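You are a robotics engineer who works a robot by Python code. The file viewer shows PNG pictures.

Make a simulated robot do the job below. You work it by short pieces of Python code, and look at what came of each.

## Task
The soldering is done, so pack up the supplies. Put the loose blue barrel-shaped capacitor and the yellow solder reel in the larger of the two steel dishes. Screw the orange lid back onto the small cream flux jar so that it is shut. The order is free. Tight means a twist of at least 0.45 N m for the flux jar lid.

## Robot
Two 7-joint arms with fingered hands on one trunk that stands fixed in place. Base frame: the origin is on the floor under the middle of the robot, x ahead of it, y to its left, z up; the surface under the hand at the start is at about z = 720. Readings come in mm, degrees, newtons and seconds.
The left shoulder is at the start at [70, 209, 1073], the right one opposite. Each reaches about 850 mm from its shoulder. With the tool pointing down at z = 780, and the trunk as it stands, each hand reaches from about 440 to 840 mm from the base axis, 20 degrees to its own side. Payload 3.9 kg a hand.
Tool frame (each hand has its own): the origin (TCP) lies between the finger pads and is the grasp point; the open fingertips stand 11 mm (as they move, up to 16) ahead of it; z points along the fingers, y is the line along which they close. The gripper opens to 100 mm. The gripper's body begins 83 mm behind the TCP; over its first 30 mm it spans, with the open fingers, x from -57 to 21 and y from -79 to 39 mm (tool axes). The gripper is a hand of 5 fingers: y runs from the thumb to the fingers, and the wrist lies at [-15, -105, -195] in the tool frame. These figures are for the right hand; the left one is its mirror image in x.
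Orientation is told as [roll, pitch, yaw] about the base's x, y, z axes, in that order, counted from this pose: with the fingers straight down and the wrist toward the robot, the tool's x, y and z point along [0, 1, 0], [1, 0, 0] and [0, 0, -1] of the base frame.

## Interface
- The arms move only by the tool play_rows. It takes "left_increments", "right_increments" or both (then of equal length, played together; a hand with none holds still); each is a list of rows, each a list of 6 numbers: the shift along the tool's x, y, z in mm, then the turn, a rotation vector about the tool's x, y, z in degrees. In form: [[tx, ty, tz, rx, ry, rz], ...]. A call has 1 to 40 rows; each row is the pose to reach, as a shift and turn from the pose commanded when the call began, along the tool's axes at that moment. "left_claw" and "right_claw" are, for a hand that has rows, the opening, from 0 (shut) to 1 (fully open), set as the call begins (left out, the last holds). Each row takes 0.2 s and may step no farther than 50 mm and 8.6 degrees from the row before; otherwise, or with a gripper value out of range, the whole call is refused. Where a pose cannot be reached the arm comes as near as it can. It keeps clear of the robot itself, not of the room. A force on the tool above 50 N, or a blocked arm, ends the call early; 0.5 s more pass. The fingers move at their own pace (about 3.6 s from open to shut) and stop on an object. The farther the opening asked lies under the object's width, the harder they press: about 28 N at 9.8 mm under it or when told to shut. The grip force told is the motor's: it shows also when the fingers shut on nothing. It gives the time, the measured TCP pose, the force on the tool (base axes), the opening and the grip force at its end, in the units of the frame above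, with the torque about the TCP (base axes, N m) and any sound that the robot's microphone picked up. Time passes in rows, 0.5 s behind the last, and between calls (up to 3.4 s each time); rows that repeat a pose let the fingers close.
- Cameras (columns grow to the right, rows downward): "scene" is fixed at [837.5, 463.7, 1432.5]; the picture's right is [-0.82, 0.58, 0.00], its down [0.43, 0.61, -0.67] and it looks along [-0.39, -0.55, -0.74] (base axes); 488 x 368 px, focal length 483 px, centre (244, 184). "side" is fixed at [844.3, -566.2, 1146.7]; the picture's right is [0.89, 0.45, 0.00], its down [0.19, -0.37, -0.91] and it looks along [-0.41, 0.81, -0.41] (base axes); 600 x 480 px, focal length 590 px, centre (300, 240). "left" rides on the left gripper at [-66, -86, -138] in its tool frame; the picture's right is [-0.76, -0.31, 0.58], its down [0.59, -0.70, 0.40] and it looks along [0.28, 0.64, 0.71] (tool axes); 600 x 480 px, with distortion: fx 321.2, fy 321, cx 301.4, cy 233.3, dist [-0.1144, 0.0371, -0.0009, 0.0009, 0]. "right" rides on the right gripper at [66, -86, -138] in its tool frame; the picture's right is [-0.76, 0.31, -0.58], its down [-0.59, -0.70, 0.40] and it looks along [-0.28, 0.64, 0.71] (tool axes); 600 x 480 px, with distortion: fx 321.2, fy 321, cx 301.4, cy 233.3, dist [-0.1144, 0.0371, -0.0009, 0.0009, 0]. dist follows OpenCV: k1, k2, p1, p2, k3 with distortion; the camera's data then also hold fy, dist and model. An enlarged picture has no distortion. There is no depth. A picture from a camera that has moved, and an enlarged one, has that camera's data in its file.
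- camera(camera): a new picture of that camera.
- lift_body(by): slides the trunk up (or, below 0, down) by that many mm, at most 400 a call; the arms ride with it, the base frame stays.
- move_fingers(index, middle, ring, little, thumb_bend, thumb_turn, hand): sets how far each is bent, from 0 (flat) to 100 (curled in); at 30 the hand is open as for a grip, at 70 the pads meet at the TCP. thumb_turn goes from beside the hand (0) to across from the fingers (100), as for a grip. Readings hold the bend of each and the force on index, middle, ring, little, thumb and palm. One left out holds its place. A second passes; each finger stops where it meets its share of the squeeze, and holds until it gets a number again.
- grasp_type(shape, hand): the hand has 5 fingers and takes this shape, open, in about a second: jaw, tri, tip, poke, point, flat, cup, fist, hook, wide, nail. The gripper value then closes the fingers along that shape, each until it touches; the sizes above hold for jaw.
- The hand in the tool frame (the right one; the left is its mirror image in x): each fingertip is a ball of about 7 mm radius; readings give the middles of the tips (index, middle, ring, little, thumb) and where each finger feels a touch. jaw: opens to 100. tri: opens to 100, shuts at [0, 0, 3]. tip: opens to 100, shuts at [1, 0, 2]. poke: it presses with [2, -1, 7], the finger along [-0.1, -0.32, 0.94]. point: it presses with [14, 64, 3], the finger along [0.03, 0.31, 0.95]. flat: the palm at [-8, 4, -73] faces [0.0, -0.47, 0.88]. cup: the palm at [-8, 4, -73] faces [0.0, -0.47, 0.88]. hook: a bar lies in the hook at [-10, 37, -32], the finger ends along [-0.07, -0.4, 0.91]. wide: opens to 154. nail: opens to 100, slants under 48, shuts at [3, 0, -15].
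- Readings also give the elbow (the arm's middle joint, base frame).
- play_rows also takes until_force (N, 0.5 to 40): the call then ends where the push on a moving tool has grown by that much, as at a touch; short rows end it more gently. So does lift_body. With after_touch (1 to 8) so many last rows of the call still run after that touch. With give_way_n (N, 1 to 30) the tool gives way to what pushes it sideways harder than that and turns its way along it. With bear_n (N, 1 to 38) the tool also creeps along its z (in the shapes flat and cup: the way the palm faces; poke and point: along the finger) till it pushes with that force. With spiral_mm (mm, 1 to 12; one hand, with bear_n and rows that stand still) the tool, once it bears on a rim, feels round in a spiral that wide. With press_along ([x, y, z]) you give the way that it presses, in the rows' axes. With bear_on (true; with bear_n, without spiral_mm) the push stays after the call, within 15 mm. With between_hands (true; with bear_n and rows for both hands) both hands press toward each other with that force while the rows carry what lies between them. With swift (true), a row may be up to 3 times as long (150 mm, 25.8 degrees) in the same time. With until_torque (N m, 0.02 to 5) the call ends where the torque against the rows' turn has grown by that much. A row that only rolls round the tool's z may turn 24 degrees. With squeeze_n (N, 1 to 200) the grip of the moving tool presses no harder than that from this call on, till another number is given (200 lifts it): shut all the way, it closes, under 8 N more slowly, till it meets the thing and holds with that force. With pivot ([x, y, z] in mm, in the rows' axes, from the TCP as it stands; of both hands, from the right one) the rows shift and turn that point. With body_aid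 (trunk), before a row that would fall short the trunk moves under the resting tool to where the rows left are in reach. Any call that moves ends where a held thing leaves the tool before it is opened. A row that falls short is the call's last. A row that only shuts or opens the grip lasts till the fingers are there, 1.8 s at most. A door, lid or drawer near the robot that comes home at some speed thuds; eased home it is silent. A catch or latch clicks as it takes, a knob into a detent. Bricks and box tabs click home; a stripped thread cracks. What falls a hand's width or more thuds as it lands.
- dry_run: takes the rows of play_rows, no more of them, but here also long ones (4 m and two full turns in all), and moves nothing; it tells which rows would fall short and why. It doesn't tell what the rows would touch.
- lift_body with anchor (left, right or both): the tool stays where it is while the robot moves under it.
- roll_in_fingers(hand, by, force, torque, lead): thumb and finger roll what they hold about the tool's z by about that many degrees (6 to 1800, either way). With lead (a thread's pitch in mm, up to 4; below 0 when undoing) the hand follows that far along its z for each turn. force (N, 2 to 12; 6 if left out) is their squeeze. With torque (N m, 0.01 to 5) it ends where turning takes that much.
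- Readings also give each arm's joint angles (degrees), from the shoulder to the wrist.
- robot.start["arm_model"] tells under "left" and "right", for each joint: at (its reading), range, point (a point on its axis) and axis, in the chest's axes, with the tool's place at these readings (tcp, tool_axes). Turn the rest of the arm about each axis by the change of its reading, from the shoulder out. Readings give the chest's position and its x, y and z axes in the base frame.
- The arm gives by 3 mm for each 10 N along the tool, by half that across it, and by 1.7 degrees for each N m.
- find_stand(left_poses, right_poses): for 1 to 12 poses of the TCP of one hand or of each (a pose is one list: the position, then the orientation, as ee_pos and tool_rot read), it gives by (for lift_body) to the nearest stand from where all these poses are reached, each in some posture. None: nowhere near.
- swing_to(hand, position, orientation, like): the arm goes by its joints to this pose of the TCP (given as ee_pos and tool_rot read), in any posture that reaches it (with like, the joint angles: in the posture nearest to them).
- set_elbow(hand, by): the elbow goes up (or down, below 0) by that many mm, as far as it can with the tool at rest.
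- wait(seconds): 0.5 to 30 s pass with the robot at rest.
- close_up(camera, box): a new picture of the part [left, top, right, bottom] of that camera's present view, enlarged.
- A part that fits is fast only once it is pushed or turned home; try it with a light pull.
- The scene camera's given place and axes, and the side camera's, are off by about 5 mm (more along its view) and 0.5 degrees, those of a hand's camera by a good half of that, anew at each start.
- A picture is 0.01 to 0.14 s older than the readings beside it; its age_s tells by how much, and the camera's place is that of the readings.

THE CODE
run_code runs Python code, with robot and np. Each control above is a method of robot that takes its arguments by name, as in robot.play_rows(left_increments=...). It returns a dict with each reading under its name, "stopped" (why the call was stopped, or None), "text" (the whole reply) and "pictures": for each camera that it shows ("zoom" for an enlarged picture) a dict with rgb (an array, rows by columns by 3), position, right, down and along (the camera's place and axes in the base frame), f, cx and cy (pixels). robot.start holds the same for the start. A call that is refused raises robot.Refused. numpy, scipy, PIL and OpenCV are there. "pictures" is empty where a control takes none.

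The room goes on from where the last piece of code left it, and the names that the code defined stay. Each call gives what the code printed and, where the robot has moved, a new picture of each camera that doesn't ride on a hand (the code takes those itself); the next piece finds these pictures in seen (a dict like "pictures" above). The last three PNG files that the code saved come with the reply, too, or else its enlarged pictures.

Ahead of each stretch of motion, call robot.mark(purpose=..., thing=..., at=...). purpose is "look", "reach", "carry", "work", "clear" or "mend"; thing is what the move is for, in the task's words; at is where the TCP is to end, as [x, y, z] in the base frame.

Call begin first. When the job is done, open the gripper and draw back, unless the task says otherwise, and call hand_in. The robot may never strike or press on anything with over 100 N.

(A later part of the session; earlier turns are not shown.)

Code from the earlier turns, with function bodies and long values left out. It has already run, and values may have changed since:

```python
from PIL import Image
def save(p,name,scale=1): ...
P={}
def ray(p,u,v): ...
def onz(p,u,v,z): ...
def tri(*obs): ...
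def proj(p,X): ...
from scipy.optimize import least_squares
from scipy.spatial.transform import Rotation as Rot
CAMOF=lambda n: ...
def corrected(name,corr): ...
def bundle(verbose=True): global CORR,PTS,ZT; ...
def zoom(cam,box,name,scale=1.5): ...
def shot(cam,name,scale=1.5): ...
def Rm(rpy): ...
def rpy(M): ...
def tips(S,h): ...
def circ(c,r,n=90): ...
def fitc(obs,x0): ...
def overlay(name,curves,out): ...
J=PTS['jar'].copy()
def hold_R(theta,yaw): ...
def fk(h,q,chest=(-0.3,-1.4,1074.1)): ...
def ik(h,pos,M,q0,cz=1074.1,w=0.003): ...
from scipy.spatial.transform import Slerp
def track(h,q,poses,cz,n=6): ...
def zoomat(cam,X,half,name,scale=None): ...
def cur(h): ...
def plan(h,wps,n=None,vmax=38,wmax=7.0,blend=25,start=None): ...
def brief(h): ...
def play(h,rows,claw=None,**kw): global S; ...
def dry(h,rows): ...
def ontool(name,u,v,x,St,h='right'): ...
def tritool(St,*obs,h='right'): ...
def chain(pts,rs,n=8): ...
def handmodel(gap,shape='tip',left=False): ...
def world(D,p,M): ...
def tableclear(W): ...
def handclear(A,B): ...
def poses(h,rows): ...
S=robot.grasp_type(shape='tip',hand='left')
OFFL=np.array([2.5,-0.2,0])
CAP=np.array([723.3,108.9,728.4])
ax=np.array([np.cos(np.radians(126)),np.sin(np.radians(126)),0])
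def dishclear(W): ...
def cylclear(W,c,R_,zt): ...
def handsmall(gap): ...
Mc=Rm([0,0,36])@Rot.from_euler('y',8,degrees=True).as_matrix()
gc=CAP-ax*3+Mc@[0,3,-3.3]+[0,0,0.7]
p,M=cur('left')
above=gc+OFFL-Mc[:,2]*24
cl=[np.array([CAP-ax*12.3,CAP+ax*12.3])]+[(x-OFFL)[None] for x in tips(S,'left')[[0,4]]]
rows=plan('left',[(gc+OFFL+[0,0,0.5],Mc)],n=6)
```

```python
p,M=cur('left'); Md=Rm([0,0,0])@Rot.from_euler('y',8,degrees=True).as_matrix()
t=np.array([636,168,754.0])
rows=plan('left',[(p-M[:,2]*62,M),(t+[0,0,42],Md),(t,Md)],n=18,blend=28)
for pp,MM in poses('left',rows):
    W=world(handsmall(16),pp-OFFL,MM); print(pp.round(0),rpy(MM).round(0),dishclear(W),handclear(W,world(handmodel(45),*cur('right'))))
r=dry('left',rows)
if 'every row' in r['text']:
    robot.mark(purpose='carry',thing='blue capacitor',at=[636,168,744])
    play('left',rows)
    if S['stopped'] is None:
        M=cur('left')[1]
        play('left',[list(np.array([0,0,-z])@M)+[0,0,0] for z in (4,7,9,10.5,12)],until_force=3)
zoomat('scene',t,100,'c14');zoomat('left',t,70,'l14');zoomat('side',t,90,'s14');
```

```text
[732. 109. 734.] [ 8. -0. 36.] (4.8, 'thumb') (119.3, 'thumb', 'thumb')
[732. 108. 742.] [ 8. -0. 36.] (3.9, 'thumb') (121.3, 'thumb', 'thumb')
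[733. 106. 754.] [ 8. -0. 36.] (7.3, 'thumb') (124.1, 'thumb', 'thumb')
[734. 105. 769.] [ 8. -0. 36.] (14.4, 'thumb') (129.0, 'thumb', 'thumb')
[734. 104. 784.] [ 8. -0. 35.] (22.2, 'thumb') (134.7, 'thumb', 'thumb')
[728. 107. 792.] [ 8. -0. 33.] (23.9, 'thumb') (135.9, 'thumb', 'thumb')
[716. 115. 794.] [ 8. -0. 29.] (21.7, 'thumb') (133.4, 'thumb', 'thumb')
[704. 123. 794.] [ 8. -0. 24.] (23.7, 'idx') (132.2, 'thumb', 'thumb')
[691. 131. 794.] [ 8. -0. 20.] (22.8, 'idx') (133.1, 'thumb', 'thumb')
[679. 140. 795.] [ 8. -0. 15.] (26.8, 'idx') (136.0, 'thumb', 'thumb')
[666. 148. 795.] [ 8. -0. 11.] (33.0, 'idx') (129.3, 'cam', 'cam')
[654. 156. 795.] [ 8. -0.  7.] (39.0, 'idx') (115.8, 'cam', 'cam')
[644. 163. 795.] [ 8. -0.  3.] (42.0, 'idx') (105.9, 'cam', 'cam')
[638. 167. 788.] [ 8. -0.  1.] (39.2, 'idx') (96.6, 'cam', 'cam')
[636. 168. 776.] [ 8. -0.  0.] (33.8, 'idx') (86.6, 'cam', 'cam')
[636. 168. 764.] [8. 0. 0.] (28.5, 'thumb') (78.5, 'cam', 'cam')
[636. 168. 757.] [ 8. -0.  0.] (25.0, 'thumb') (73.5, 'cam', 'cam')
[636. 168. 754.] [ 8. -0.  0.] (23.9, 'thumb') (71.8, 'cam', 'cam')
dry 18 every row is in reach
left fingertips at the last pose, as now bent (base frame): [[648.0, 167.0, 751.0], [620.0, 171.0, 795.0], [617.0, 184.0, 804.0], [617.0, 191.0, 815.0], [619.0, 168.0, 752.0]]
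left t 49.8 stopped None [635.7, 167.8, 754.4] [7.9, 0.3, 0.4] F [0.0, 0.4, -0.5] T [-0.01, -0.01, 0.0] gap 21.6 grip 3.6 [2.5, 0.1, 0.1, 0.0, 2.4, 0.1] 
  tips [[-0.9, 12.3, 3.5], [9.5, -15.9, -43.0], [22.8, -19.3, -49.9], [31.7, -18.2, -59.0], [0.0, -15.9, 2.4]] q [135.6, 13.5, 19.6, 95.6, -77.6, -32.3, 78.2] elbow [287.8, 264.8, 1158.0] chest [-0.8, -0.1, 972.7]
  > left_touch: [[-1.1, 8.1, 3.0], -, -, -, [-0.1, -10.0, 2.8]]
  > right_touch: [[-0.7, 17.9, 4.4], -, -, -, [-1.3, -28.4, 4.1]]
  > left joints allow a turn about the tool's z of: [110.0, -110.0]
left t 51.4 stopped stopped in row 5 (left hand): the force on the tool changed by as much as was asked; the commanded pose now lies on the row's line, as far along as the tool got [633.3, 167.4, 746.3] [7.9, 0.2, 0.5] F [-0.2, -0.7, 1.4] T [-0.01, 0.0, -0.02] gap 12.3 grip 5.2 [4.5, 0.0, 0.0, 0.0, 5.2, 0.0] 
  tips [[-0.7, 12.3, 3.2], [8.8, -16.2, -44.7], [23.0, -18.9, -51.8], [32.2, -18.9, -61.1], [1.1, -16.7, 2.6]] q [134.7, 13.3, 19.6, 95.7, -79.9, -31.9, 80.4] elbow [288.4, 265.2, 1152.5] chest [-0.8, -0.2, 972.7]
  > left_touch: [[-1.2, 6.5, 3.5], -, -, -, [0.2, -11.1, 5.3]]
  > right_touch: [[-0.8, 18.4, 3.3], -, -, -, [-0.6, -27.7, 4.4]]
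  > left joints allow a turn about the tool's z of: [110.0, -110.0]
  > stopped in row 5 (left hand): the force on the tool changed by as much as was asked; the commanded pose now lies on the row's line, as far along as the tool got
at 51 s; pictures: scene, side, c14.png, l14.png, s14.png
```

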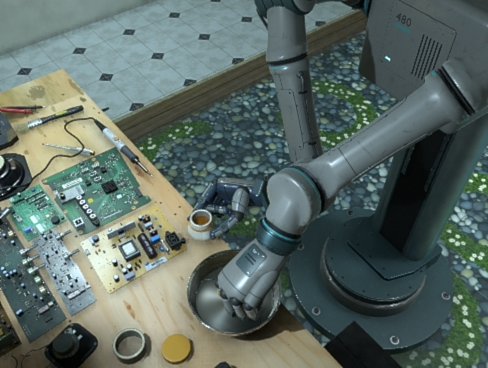

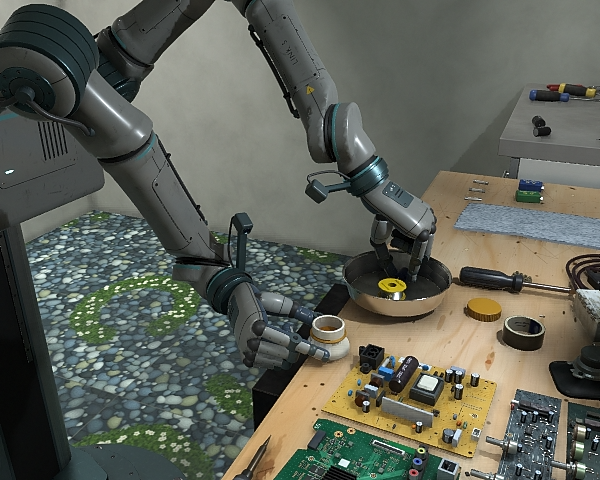

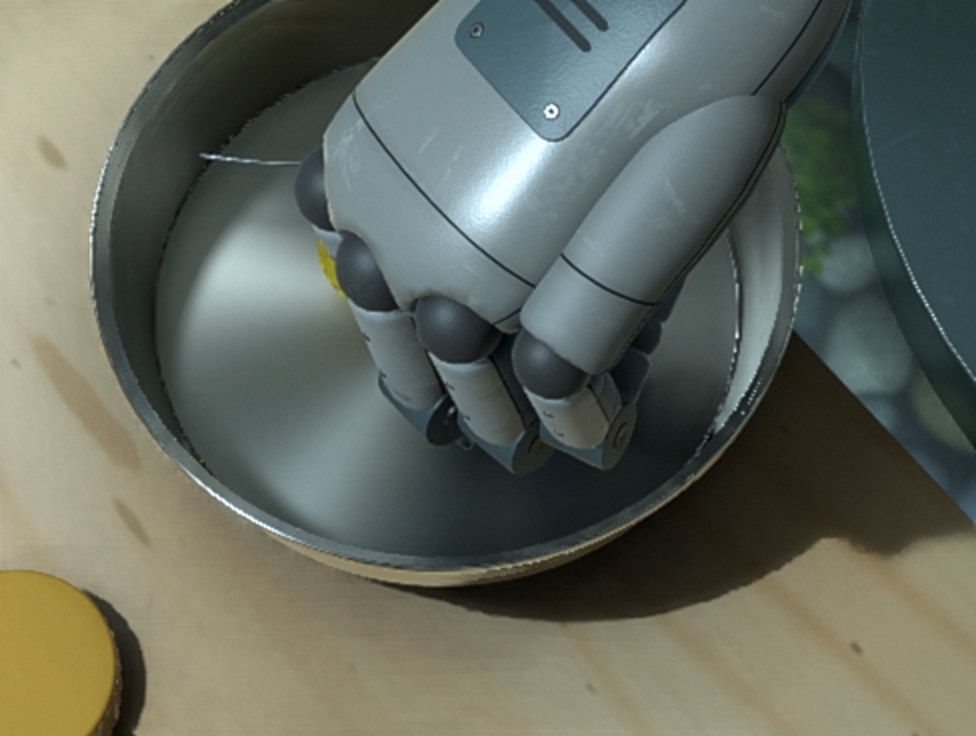

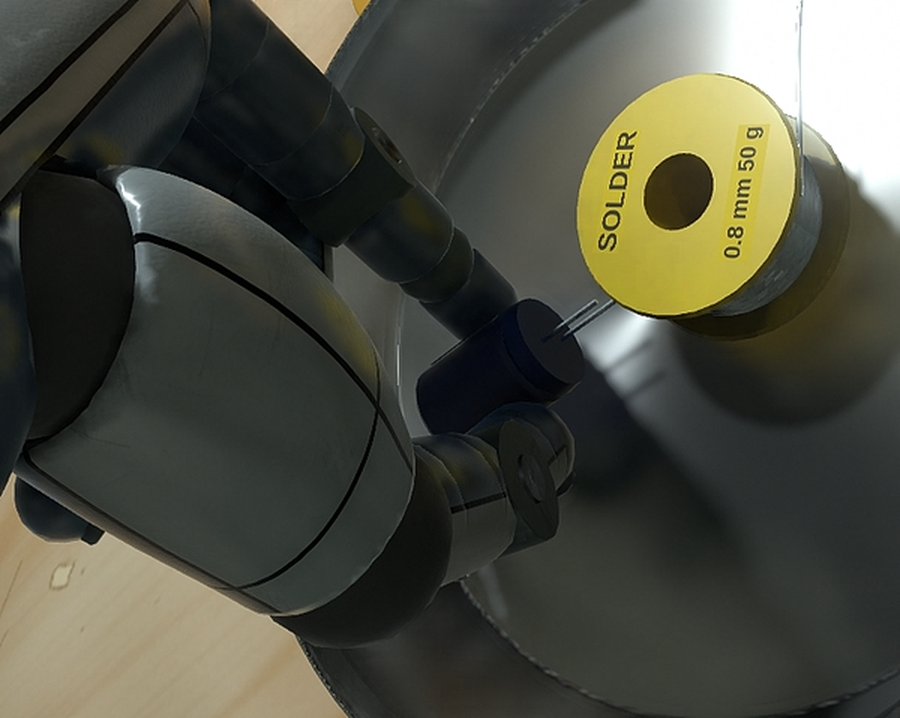

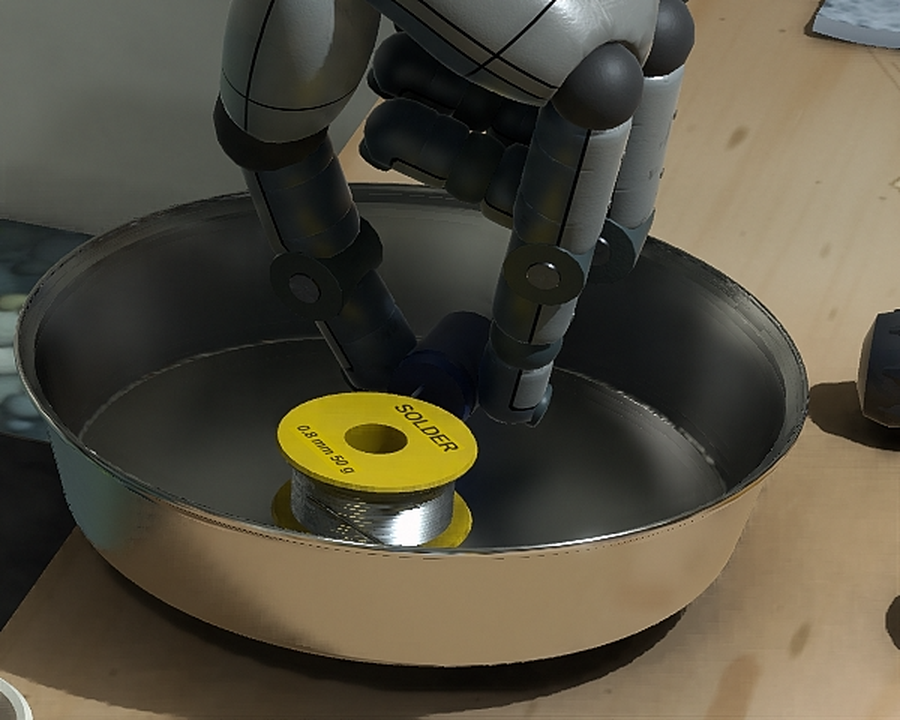

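```python
p,M=cur('left'); up=p+[0,0,48]
robot.mark(purpose='clear',thing='blue capacitor',at=list(up))
play('left',[[0]*6]*3+plan('left',[(up,M)],n=5),claw=0.36)
LID=PTS['lid'].copy()
for yw in (-35,-40,-45,-50):
    Ml=Rm([0,0,yw]); gl=np.r_[LID[:2],732.3]+Ml@[0,0.5,0]
    W=world(handsmall(53),gl,Ml)
    print(yw,dishclear(W),cylclear(W,[805.5,113.3],24.1,740.7))
    dry('left',plan('left',[(gl+OFFL+[0,0,55],Ml),(gl+OFFL+[1.5,0,0],Ml)],n=14))
zoomat('scene',[690,160,735],140,'c15');zoomat('side',LID,90,'s15')
overlay('s15',[circ(LID,22)],'o1.png');overlay('c15',[circ(LID,22)],'o2.png')
```

```text
left t 54.1 stopped None [636.1, 166.8, 795.3] [7.8, 0.1, 0.4] F [0.4, 0.7, -0.4] T [0.02, -0.01, 0.03] gap 33.4 grip 0.1 [0.1, 0.0, 0.0, 0.0, 0.1, 0.0] 
  tips [[-0.8, 25.6, 3.8], [7.0, -12.3, -32.3], [23.5, -16.4, -40.7], [32.5, -15.8, -48.2], [-0.1, -26.2, 4.4]] q [139.6, 16.2, 22.1, 95.7, -70.4, -37.1, 71.7] elbow [273.4, 277.8, 1171.1] chest [-0.7, -0.1, 972.7]
  > right_touch: [[-1.3, 18.0, 3.9], -, -, -, [-1.1, -28.0, 3.4]]
  > left joints allow a turn about the tool's z of: [110.0, -110.0]
-35 (7.9, 'thumb') 4.9
dry 14 every row is in reach
left fingertips at the last pose, as now bent (base frame): [[773.0, 141.0, 727.0], [748.0, 169.0, 763.0], [752.0, 184.0, 772.0], [759.0, 191.0, 780.0], [732.0, 170.0, 728.0]]
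-40 (11.3, 'thumb') 4.9
dry 14 every row is in reach
left fingertips at the last pose, as now bent (base frame): [[772.0, 139.0, 727.0], [749.0, 169.0, 763.0], [755.0, 184.0, 772.0], [762.0, 191.0, 780.0], [733.0, 172.0, 728.0]]
-45 (14.9, 'thumb') 5.4
dry 14 every row is in reach
left fingertips at the last pose, as now bent (base frame): [[771.0, 137.0, 727.0], [750.0, 169.0, 763.0], [757.0, 183.0, 772.0], [765.0, 190.0, 780.0], [735.0, 174.0, 728.0]]
-50 (18.6, 'thumb') 6.4
dry 14 every row is in reach
left fingertips at the last pose, as now bent (base frame): [[769.0, 136.0, 727.0], [751.0, 169.0, 763.0], [760.0, 183.0, 772.0], [768.0, 188.0, 780.0], [736.0, 175.0, 728.0]]
at 54 s; pictures: scene, side, s15.png, o1.png, o2.png
```

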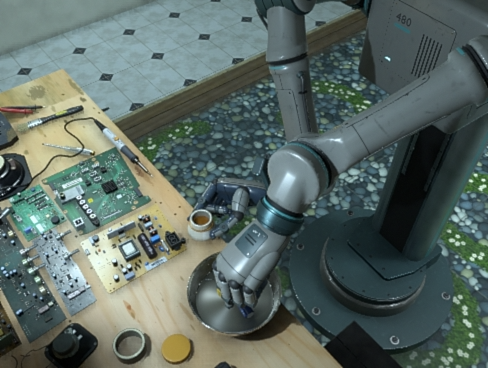

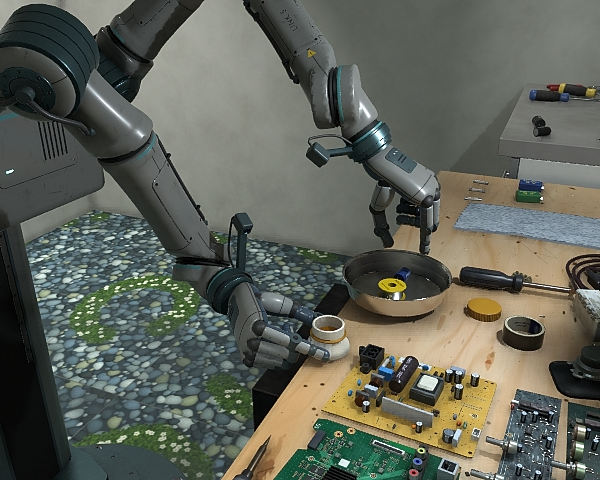

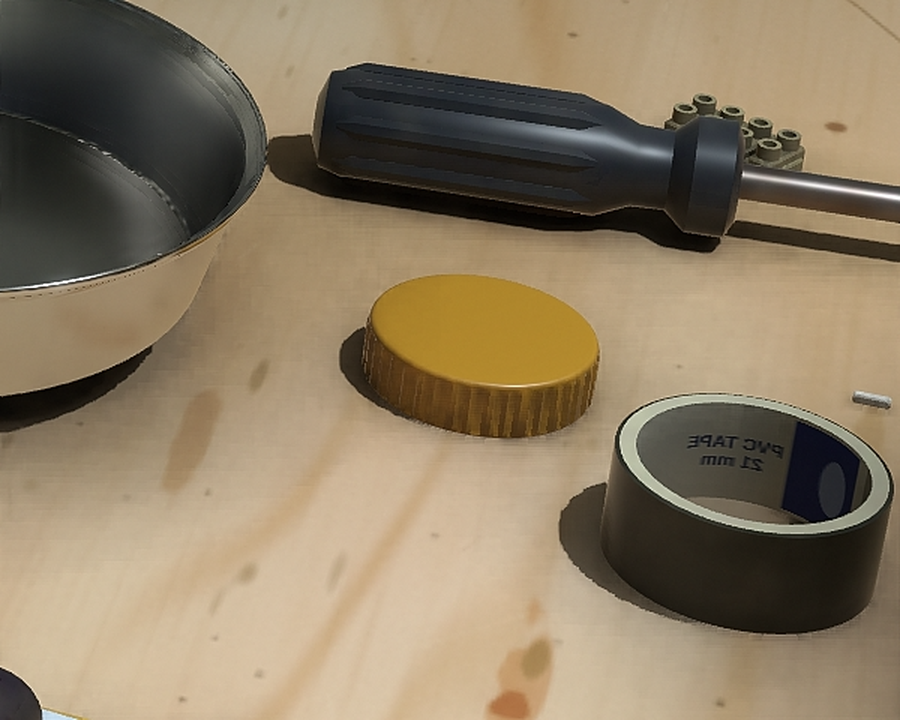

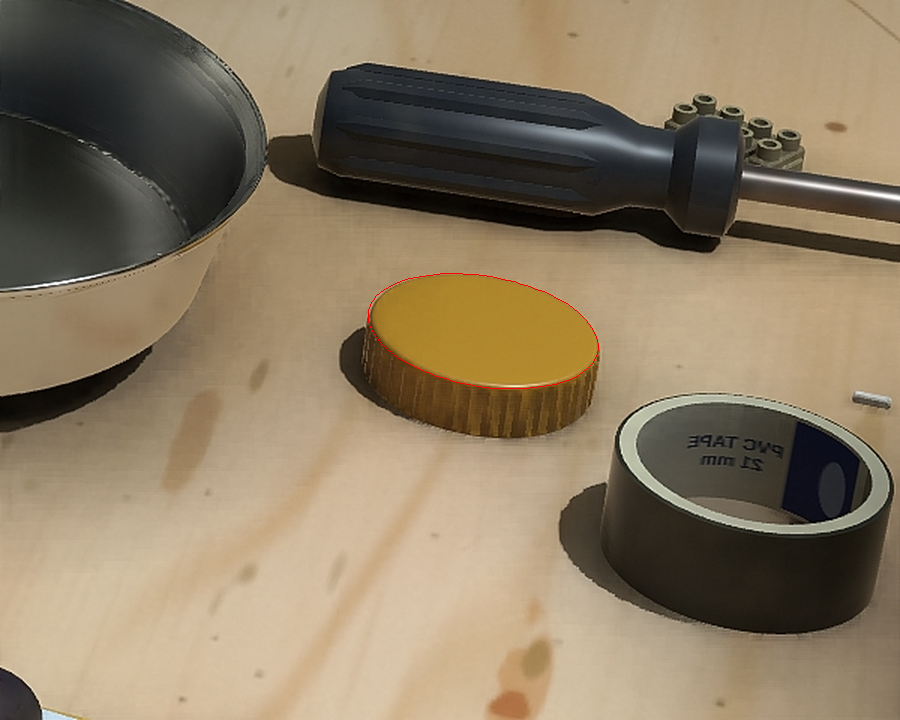

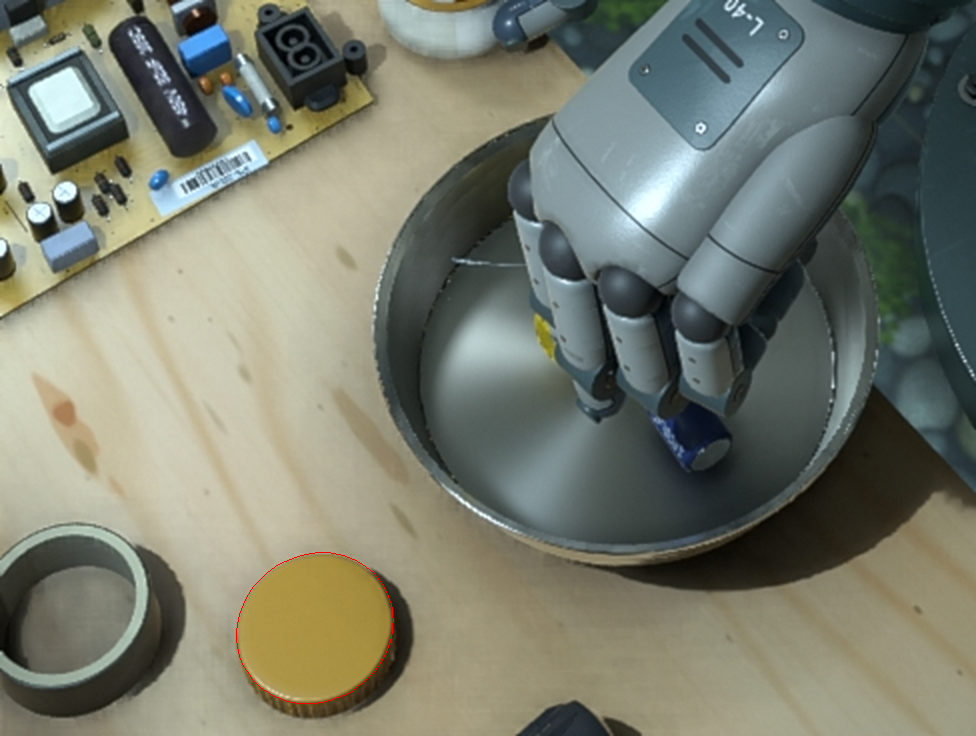

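```python
Ml=Rm([0,0,-40]); gl=np.r_[LID[:2],732.6]+Ml@[0,0.5,0]
rows=plan('left',[(gl+OFFL+[-3,0,60],Ml),(gl+OFFL+[0,0,26],Ml)],n=14,blend=30)
robot.mark(purpose='reach',thing='orange lid',at=list(gl+OFFL))
play('left',rows,claw=0.53); print(gl+OFFL)
zoomat('side',LID+[0,0,10],70,'s16');zoomat('left',LID+[0,0,5],70,'l16');zoomat('scene',LID+[0,0,15],80,'c16')
cl=[circ(LID,22)]+[x[None] for x in tips(S,'left')[[0,4]]]
overlay('s16',cl,'o1.png');overlay('l16',cl,'o2.png');overlay('c16',cl,'o3.png')
```

```text
left t 57.2 stopped None [751.1, 154.3, 757.6] [0.0, 0.0, -40.1] F [1.0, 0.4, -0.9] T [-0.01, 0.01, 0.01] gap 54.6 grip 0.1 [0.1, 0.0, 0.0, 0.0, 0.0, 0.0] 
  tips [[-0.3, 32.4, 4.1], [8.1, -10.8, -31.8], [23.5, -16.4, -40.7], [32.5, -15.8, -48.2], [-0.1, -34.0, 3.1]] q [96.4, 21.0, 65.1, 37.8, -32.3, -57.2, -20.2] elbow [348.4, 289.1, 991.6] chest [-0.6, -0.2, 972.7]
  > right_touch: [[-1.3, 18.1, 4.0], -, -, -, [-0.4, -28.7, 3.5]]
  > left joints allow a turn about the tool's z of: [10.0, -90.0]
[752.70499679 155.04927811 732.6       ]
at 57 s; pictures: scene, side, o1.png, o2.png, o3.png
```

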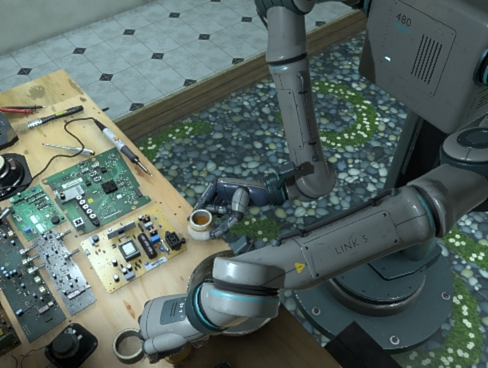

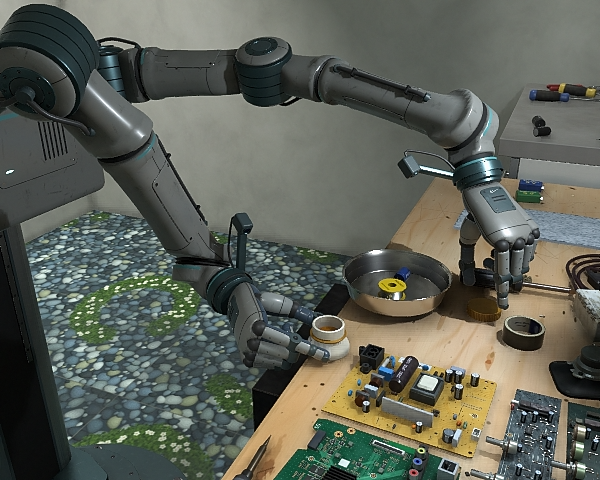

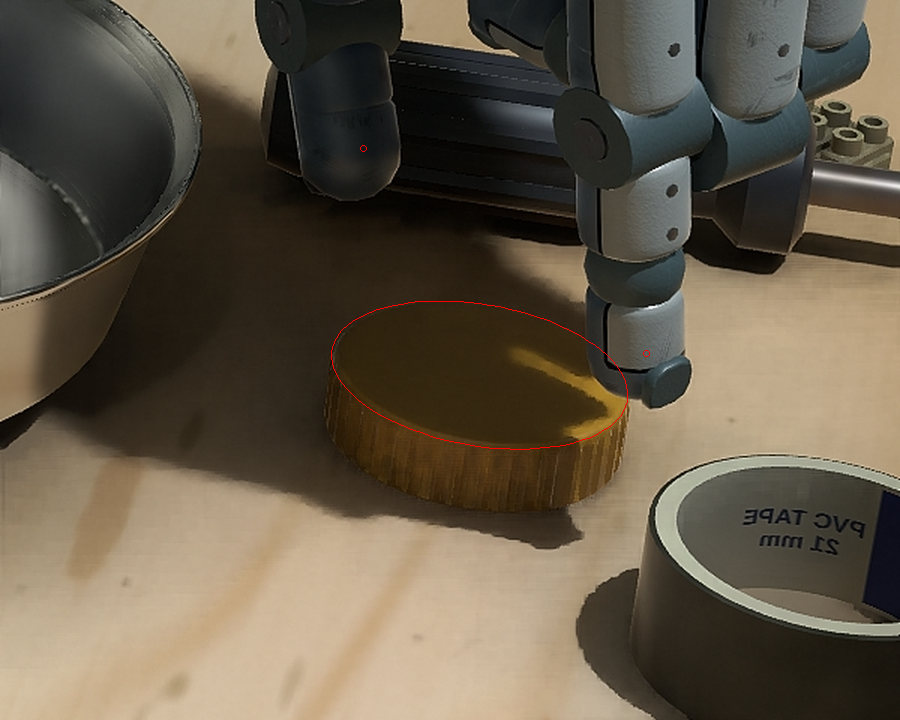

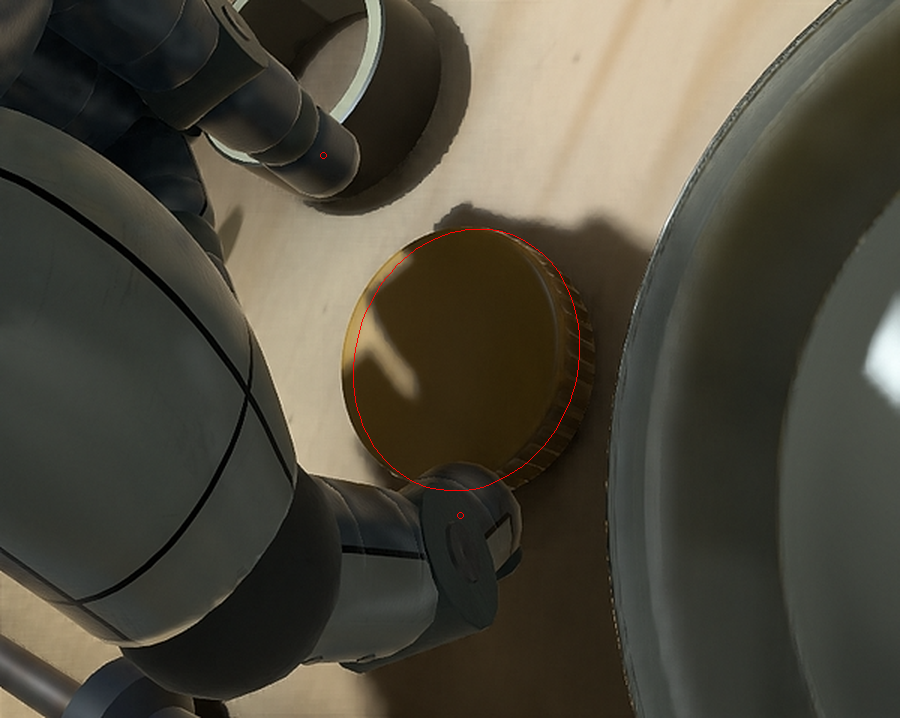

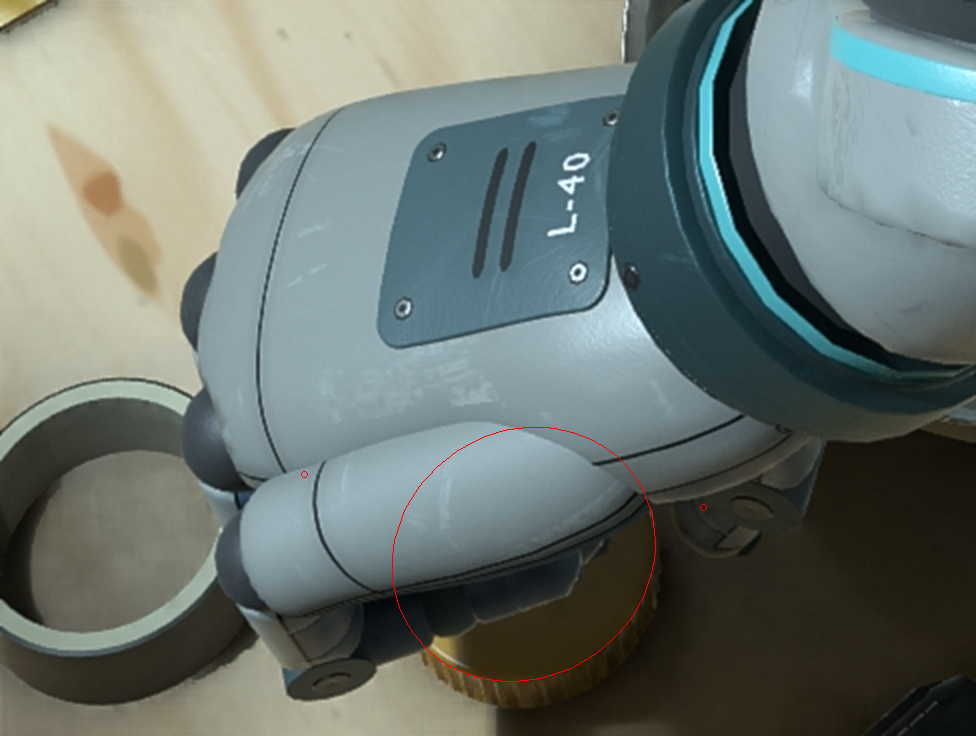

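```python
def fitz(name,pts,z,r=None):
    Q=np.array([onz(name,u,v,z)[:2] for u,v in pts])
    f=least_squares(lambda x:np.linalg.norm(Q-x[:2],axis=1)-(x[2] if r is None else r),np.r_[Q.mean(0),20]); return f.x.round(2)
c=fitz('l16',[(342,370),(563,335),(460,227),(380,464),(370,277),(535,430)],731); print(c)
gl=np.r_[c[:2],732.8]+Ml@[0,0.8,0]
play('left',plan('left',[(gl,Ml)],n=6),until_force=5); print(gl)
zoomat('side',LID+[0,0,10],70,'s17');zoomat('left',LID+[0,0,5],70,'l17');
```

```text
[752.96 155.78  22.02]
left t 58.8 stopped None [753.3, 155.3, 731.8] [0.0, -0.1, -39.9] F [-0.1, -0.6, 0.3] T [-0.01, 0.02, -0.01] gap 54.6 grip 0.0 [0.1, 0.1, 0.1, 0.0, 0.5, 0.0] 
  tips [[-0.3, 32.4, 4.1], [8.1, -10.8, -31.8], [23.5, -16.4, -40.7], [32.5, -15.8, -48.2], [-0.1, -34.0, 3.1]] q [93.3, 19.4, 65.4, 34.4, -31.6, -56.0, -23.0] elbow [352.8, 282.7, 974.3] chest [-0.7, -0.1, 972.7]
  > left_touch: [-, -, -, -, [-4.4, -36.5, 11.6]]
  > right_touch: [[-0.9, 17.5, 3.6], -, -, -, [-1.0, -27.4, 3.9]]
  > left joints allow a turn about the tool's z of: [0.0, -90.0]
[753.57283555 155.26576991 732.8       ]
at 59 s; pictures: scene, side, s17.png, l17.png
```

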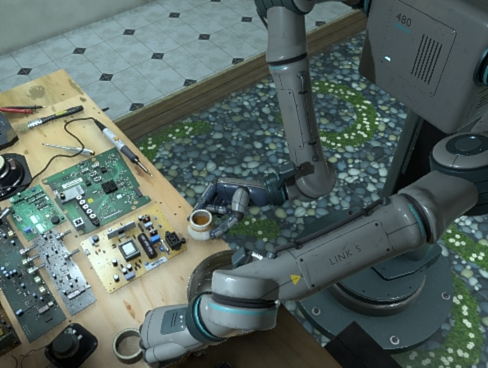

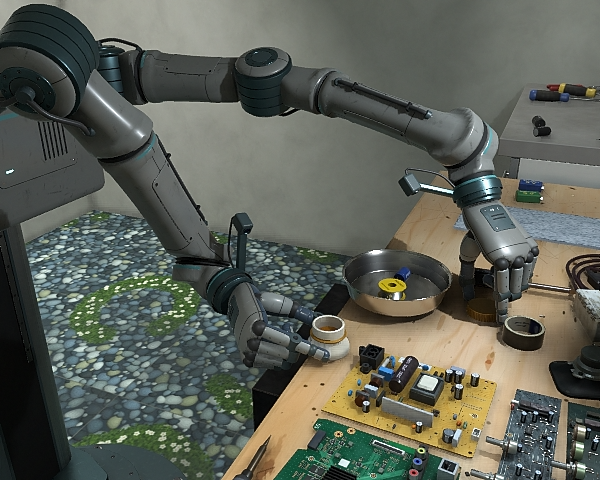

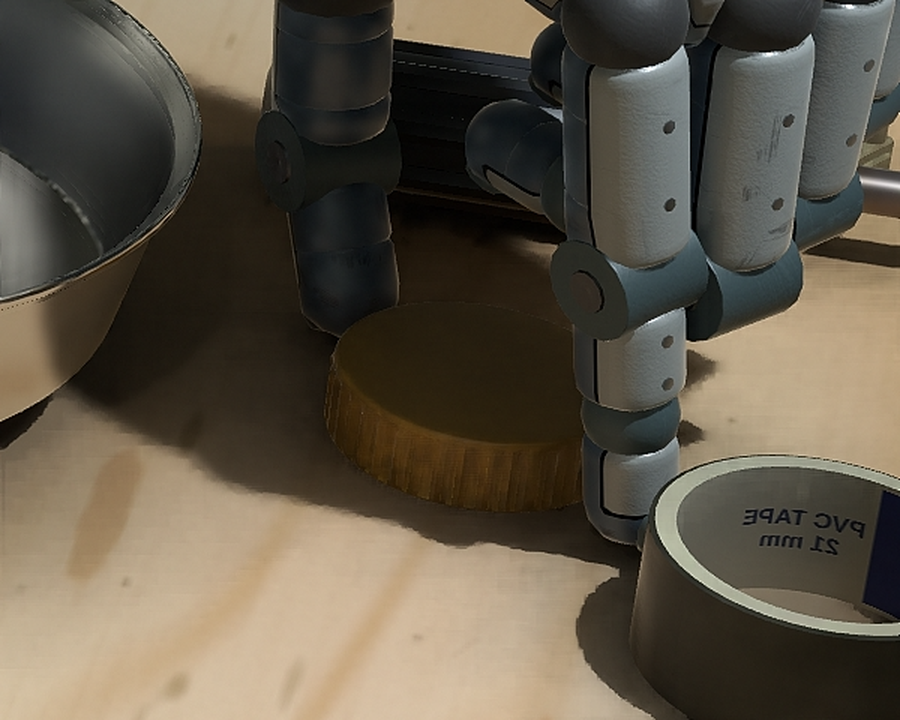

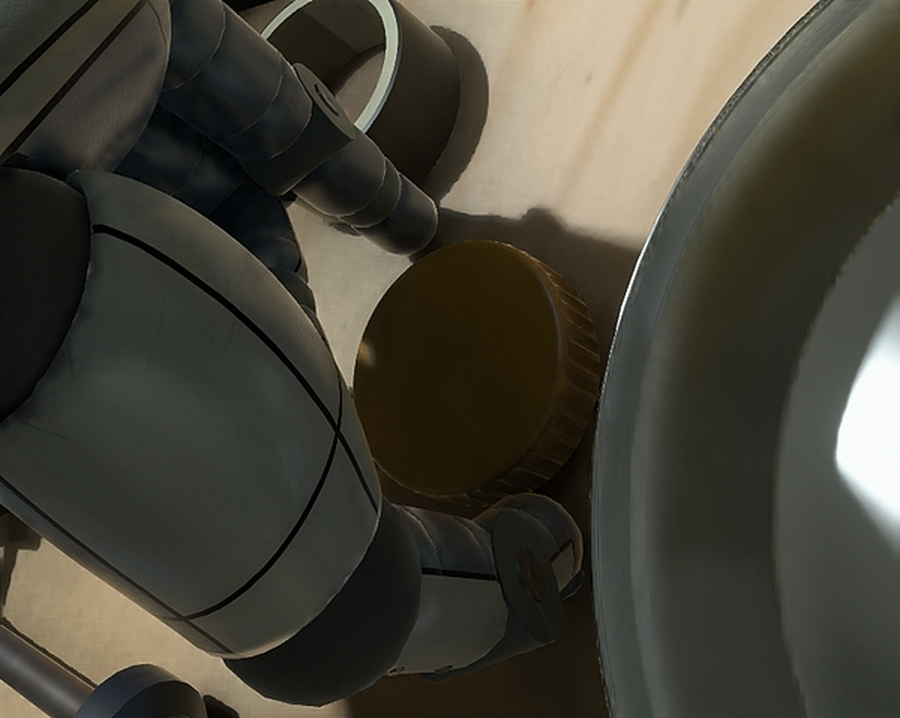

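```python
play('left',[[0,0,-0.8,0,0,0]]*4,claw=0.25,squeeze_n=14)
S18=S
zoomat('left',LID+[0,0,0],50,'l18');zoomat('side',J+[0,0,-15],45,'s18');zoomat('scene',J+[0,0,-15],50,'c18');
```

```text
left t 60.7 stopped None [753.4, 155.5, 731.8] [0.1, -0.1, -39.9] F [-0.6, 0.1, -0.4] T [0.03, -0.02, -0.02] gap 38.9 grip 14.1 [14.2, 0.0, 0.0, 0.0, 14.2, 0.0] 
  tips [[-0.1, 27.3, 4.8], [8.1, -15.8, -46.3], [23.0, -20.0, -52.5], [32.0, -17.8, -62.2], [-1.0, -26.6, 2.3]] q [93.3, 19.4, 65.4, 34.5, -31.6, -55.9, -23.0] elbow [352.8, 282.7, 974.3] chest [-0.6, -0.1, 972.7]
  > left_touch: [[0.7, 22.5, 2.3], -, -, -, [-0.6, -21.1, 2.3]]
  > right_touch: [[-1.2, 18.1, 3.5], -, -, -, [-1.0, -28.4, 3.7]]
  > left joints allow a turn about the tool's z of: [0.0, -90.0]
at 61 s; pictures: scene, side, l18.png, s18.png, c18.png
```

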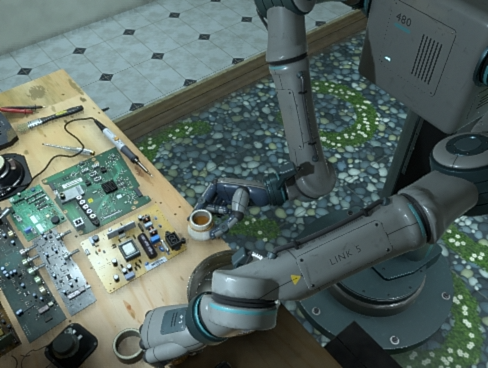

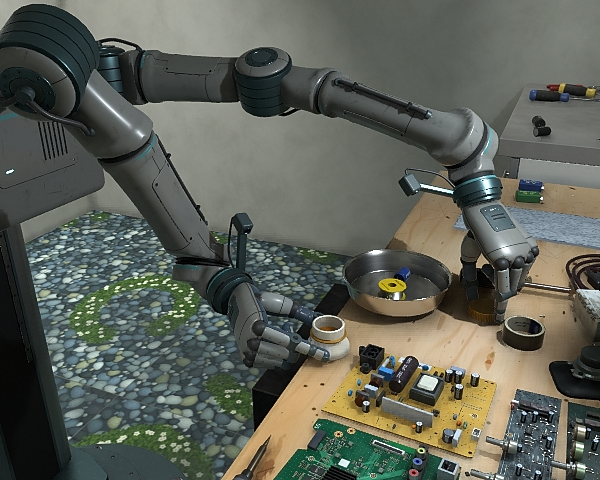

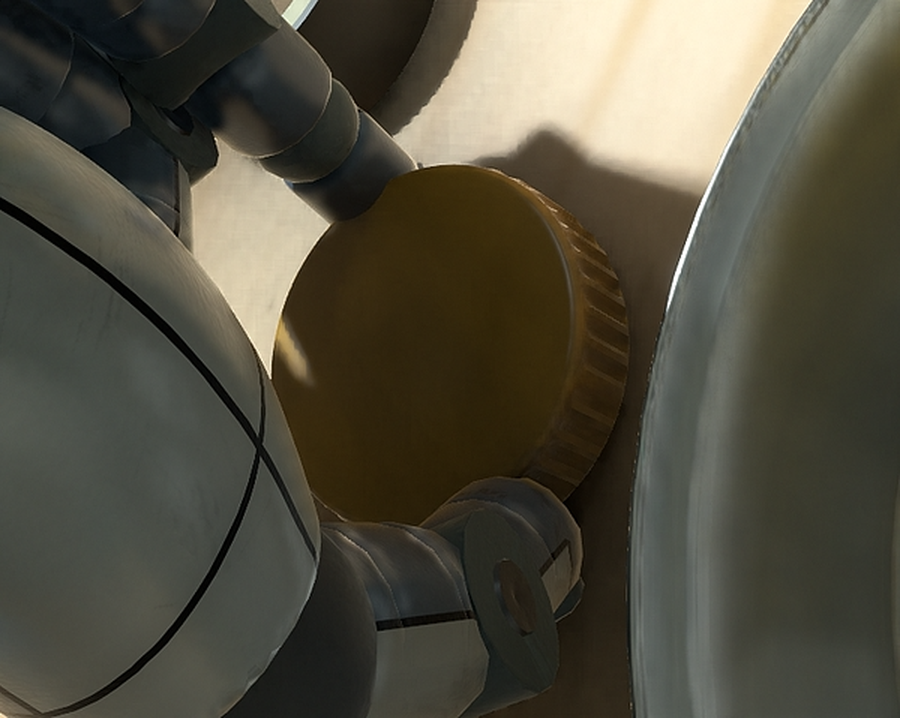

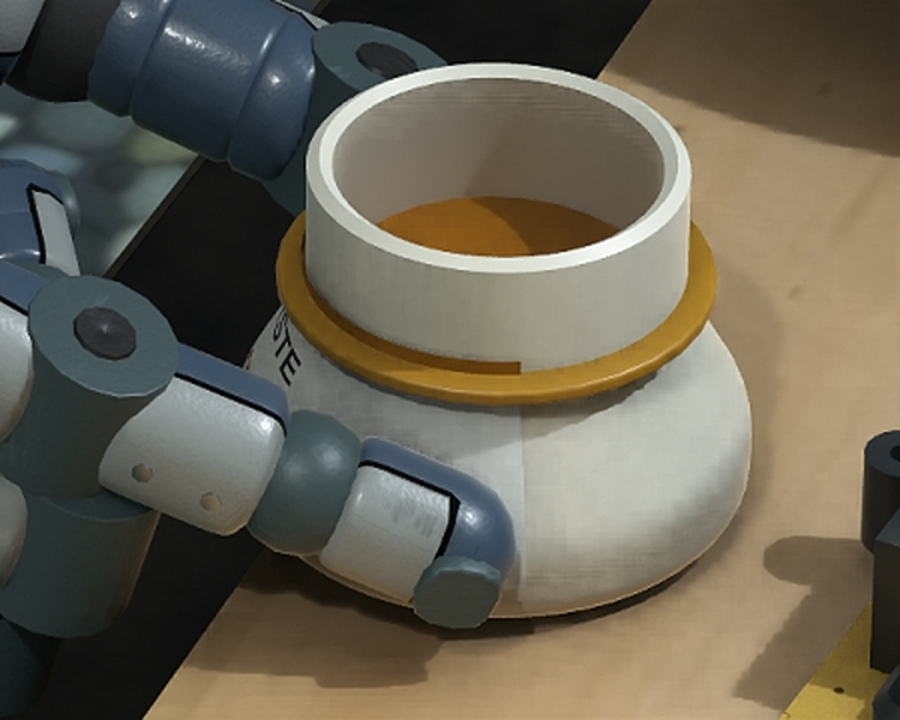

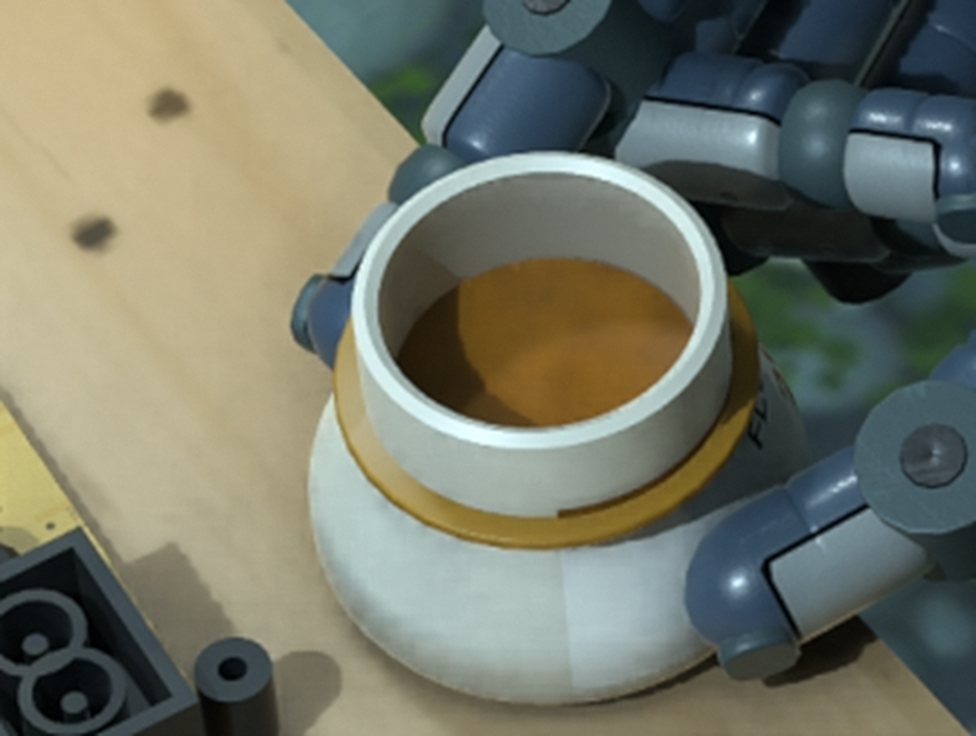

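```python
x,e=fitc([('s18',[(306,168),(692,168),(499,62),(499,272)]),('c18',[(351,305),(728,295),(545,151),(535,447)])],[598,-18,757,20]); print(x,e)
J2=x[:3].copy()
print('lid in hand',(np.r_[fitz('l18',[(272,370),(574,310),(460,165),(330,225),(540,440),(345,518)],731.1)[:2],731.1]-cur('left')[0])@cur('left')[1])
p,M=cur('left')
WR=world(handmodel(45),*cur('right'))
for yw in (30,40,50):
    Mj=Rm([0,0,yw]); t=np.r_[J2[:2],780]+[1.5,0,0]-Mj@[0,0.6,0]
    rows=plan('left',[(p+[0,0,62],M),(t+[0,0,22],Mj),(t,Mj)],n=26,blend=28)
    ps=poses('left',rows)
    print(yw,min(dishclear(world(handsmall(40),pp-OFFL,MM)) for pp,MM in ps),handclear(world(handsmall(40),t-[1.5,0,22],Mj),WR),handclear(world(handsmall(54),t-[1.5,0,22],Mj),WR))
    dry('left',rows+[plan('left',[(t-[0,0,21],Rm([0,0,y]))],n=2)[-1] for y in (yw,20,0,-20,-40,-60,-70,-80,-90)])
```

```text
[598.5 -14.8 757.6  19.1] 0.16
lid in hand [1.49360516 1.94247489 0.70599923]
30 (13.1, 'thumb') (9.9, 'thumb', 'mid') (8.8, 'thumb', 'mid')
dry 35 every row is in reach
left fingertips at the last pose, as now bent (base frame): [[599.0, -41.0, 757.0], [608.0, 2.0, 807.0], [623.0, 6.0, 814.0], [632.0, 4.0, 823.0], [598.0, 12.0, 759.0]]
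40 (13.1, 'thumb') (9.2, 'thumb', 'idx') (5.4, 'thumb', 'idx')
dry 35 every row is in reach
left fingertips at the last pose, as now bent (base frame): [[599.0, -41.0, 757.0], [608.0, 2.0, 807.0], [623.0, 6.0, 814.0], [632.0, 4.0, 823.0], [599.0, 12.0, 759.0]]
50 (13.1, 'thumb') (6.2, 'thumb', 'idx') (1.5, 'thumb', 'idx')
dry 35 every row is in reach
left fingertips at the last pose, as now bent (base frame): [[599.0, -41.0, 757.0], [608.0, 2.0, 807.0], [623.0, 6.0, 814.0], [632.0, 4.0, 823.0], [599.0, 12.0, 759.0]]
at 61 s; pictures: scene, side
```

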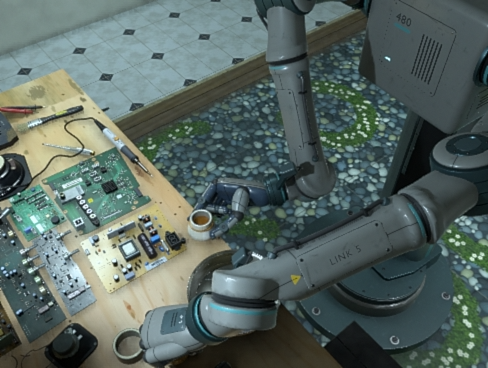

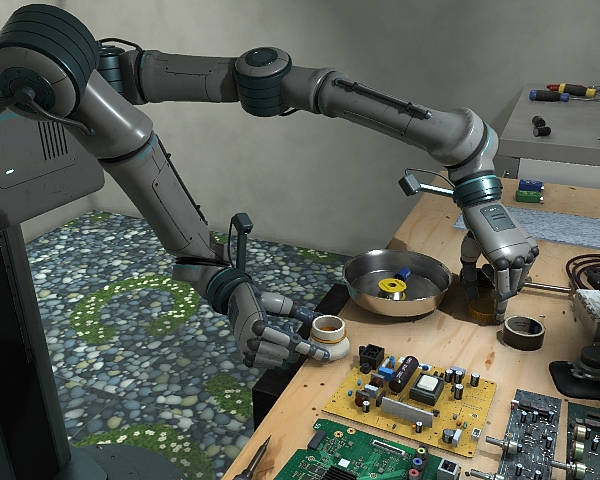

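```python
Mj=Rm([0,0,38]); t=np.r_[J2[:2],779]+[1.5,0,0]-Mj@[0.7,1.2,0]
rows=plan('left',[(p+[0,0,62],M),(t+[0,0,22],Mj),(t,Mj)],n=24,blend=28)
robot.mark(purpose='carry',thing='orange lid',at=[t[0],t[1],764])
play('left',rows); print(t); brief('right')
S19=S
zoomat('side',J2+[0,0,5],55,'s19');zoomat('right',J2+[0,0,8],50,'r19');zoomat('scene',J2+[0,0,5],55,'c19');zoomat('left',J2+[0,0,10],55,'l19');
print([handclear(world(handsmall(54),np.r_[J2[:2],759],Rm([0,0,y])),WR) for y in (38,20,0,-20,-40,-60,-70,-80,-90)])
im=Image.new('RGB',(1800,1440))
for i,n in enumerate(['s19','r19','c19','l19']): im.paste(Image.open(n+'.png').crop((0,0,900,720)),(900*(i%2),720*(i//2)))
save(P['s19'],'s19.png',1.5);save(P['r19'],'r19.png',1.5);save(P['l19'],'l19.png',1.5)
```

```text
left t 66.0 stopped None [598.7, -14.2, 779.8] [0.2, 0.1, 37.4] F [-0.6, 0.0, -0.4] T [-0.03, -0.01, 0.0] gap 38.9 grip 13.5 [14.1, 0.1, 0.0, 0.1, 14.1, 0.0] 
  tips [[-0.1, 27.3, 4.8], [7.6, -13.9, -48.3], [22.8, -19.9, -55.0], [32.6, -17.2, -62.9], [0.3, -25.8, 2.0]] q [133.0, -12.9, 33.5, 80.2, -45.3, -68.3, 125.1] elbow [285.7, 131.6, 1144.9] chest [0.3, -0.1, 974.2]
  > left_touch: [[0.0, 23.6, 3.8], -, -, -, [-0.8, -21.1, 2.0]]
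  > right_touch: [[-0.7, 19.0, 3.9], -, -, -, [-0.9, -28.0, 2.6]]
  > left joints allow a turn about the tool's z of: [160.0, -10.0]
[599.48535013 -16.0904013  779.        ]
right t 66.0 stopped None [596.3, -21.6, 732.2] [75.1, 0.0, -75.4] F [0.0, 0.2, 2.3] T [-0.01, 0.0, -0.04] gap 31.1 grip 16.9 [19.4, 0.1, 0.1, 0.0, 19.3, 0.0] 
  tips [[-0.6, 23.4, 4.5], [-8.2, -14.6, -49.5], [-23.2, -18.7, -54.3], [-32.3, -16.8, -62.9], [-0.2, -31.0, 2.5]] q [112.6, -11.4, 31.9, 100.7, 13.8, 105.4, 20.3] elbow [338.9, -136.2, 1060.3] chest [0.3, -0.1, 974.2]
  > left_touch: [[0.0, 23.6, 3.8], -, -, -, [-0.8, -21.1, 2.0]]
  > right_touch: [[-0.7, 19.0, 3.9], -, -, -, [-0.9, -28.0, 2.6]]
  > left joints allow a turn about the tool's z of: [160.0, -10.0]
[(7.0, 'thumb', 'idx'), (9.9, 'thumb', 'mid'), (10.3, 'thumb', 'mid'), (4.7, 'thumb', 'thumb'), (1.7, 'thumb', 'thumb'), (4.5, 'thumb', 'thumb'), (7.2, 'thumb', 'thumb'), (5.9, 'idx', 'idx'), (3.3, 'idx', 'idx')]
at 66 s; pictures: scene, side, s19.png, r19.png, l19.png
```

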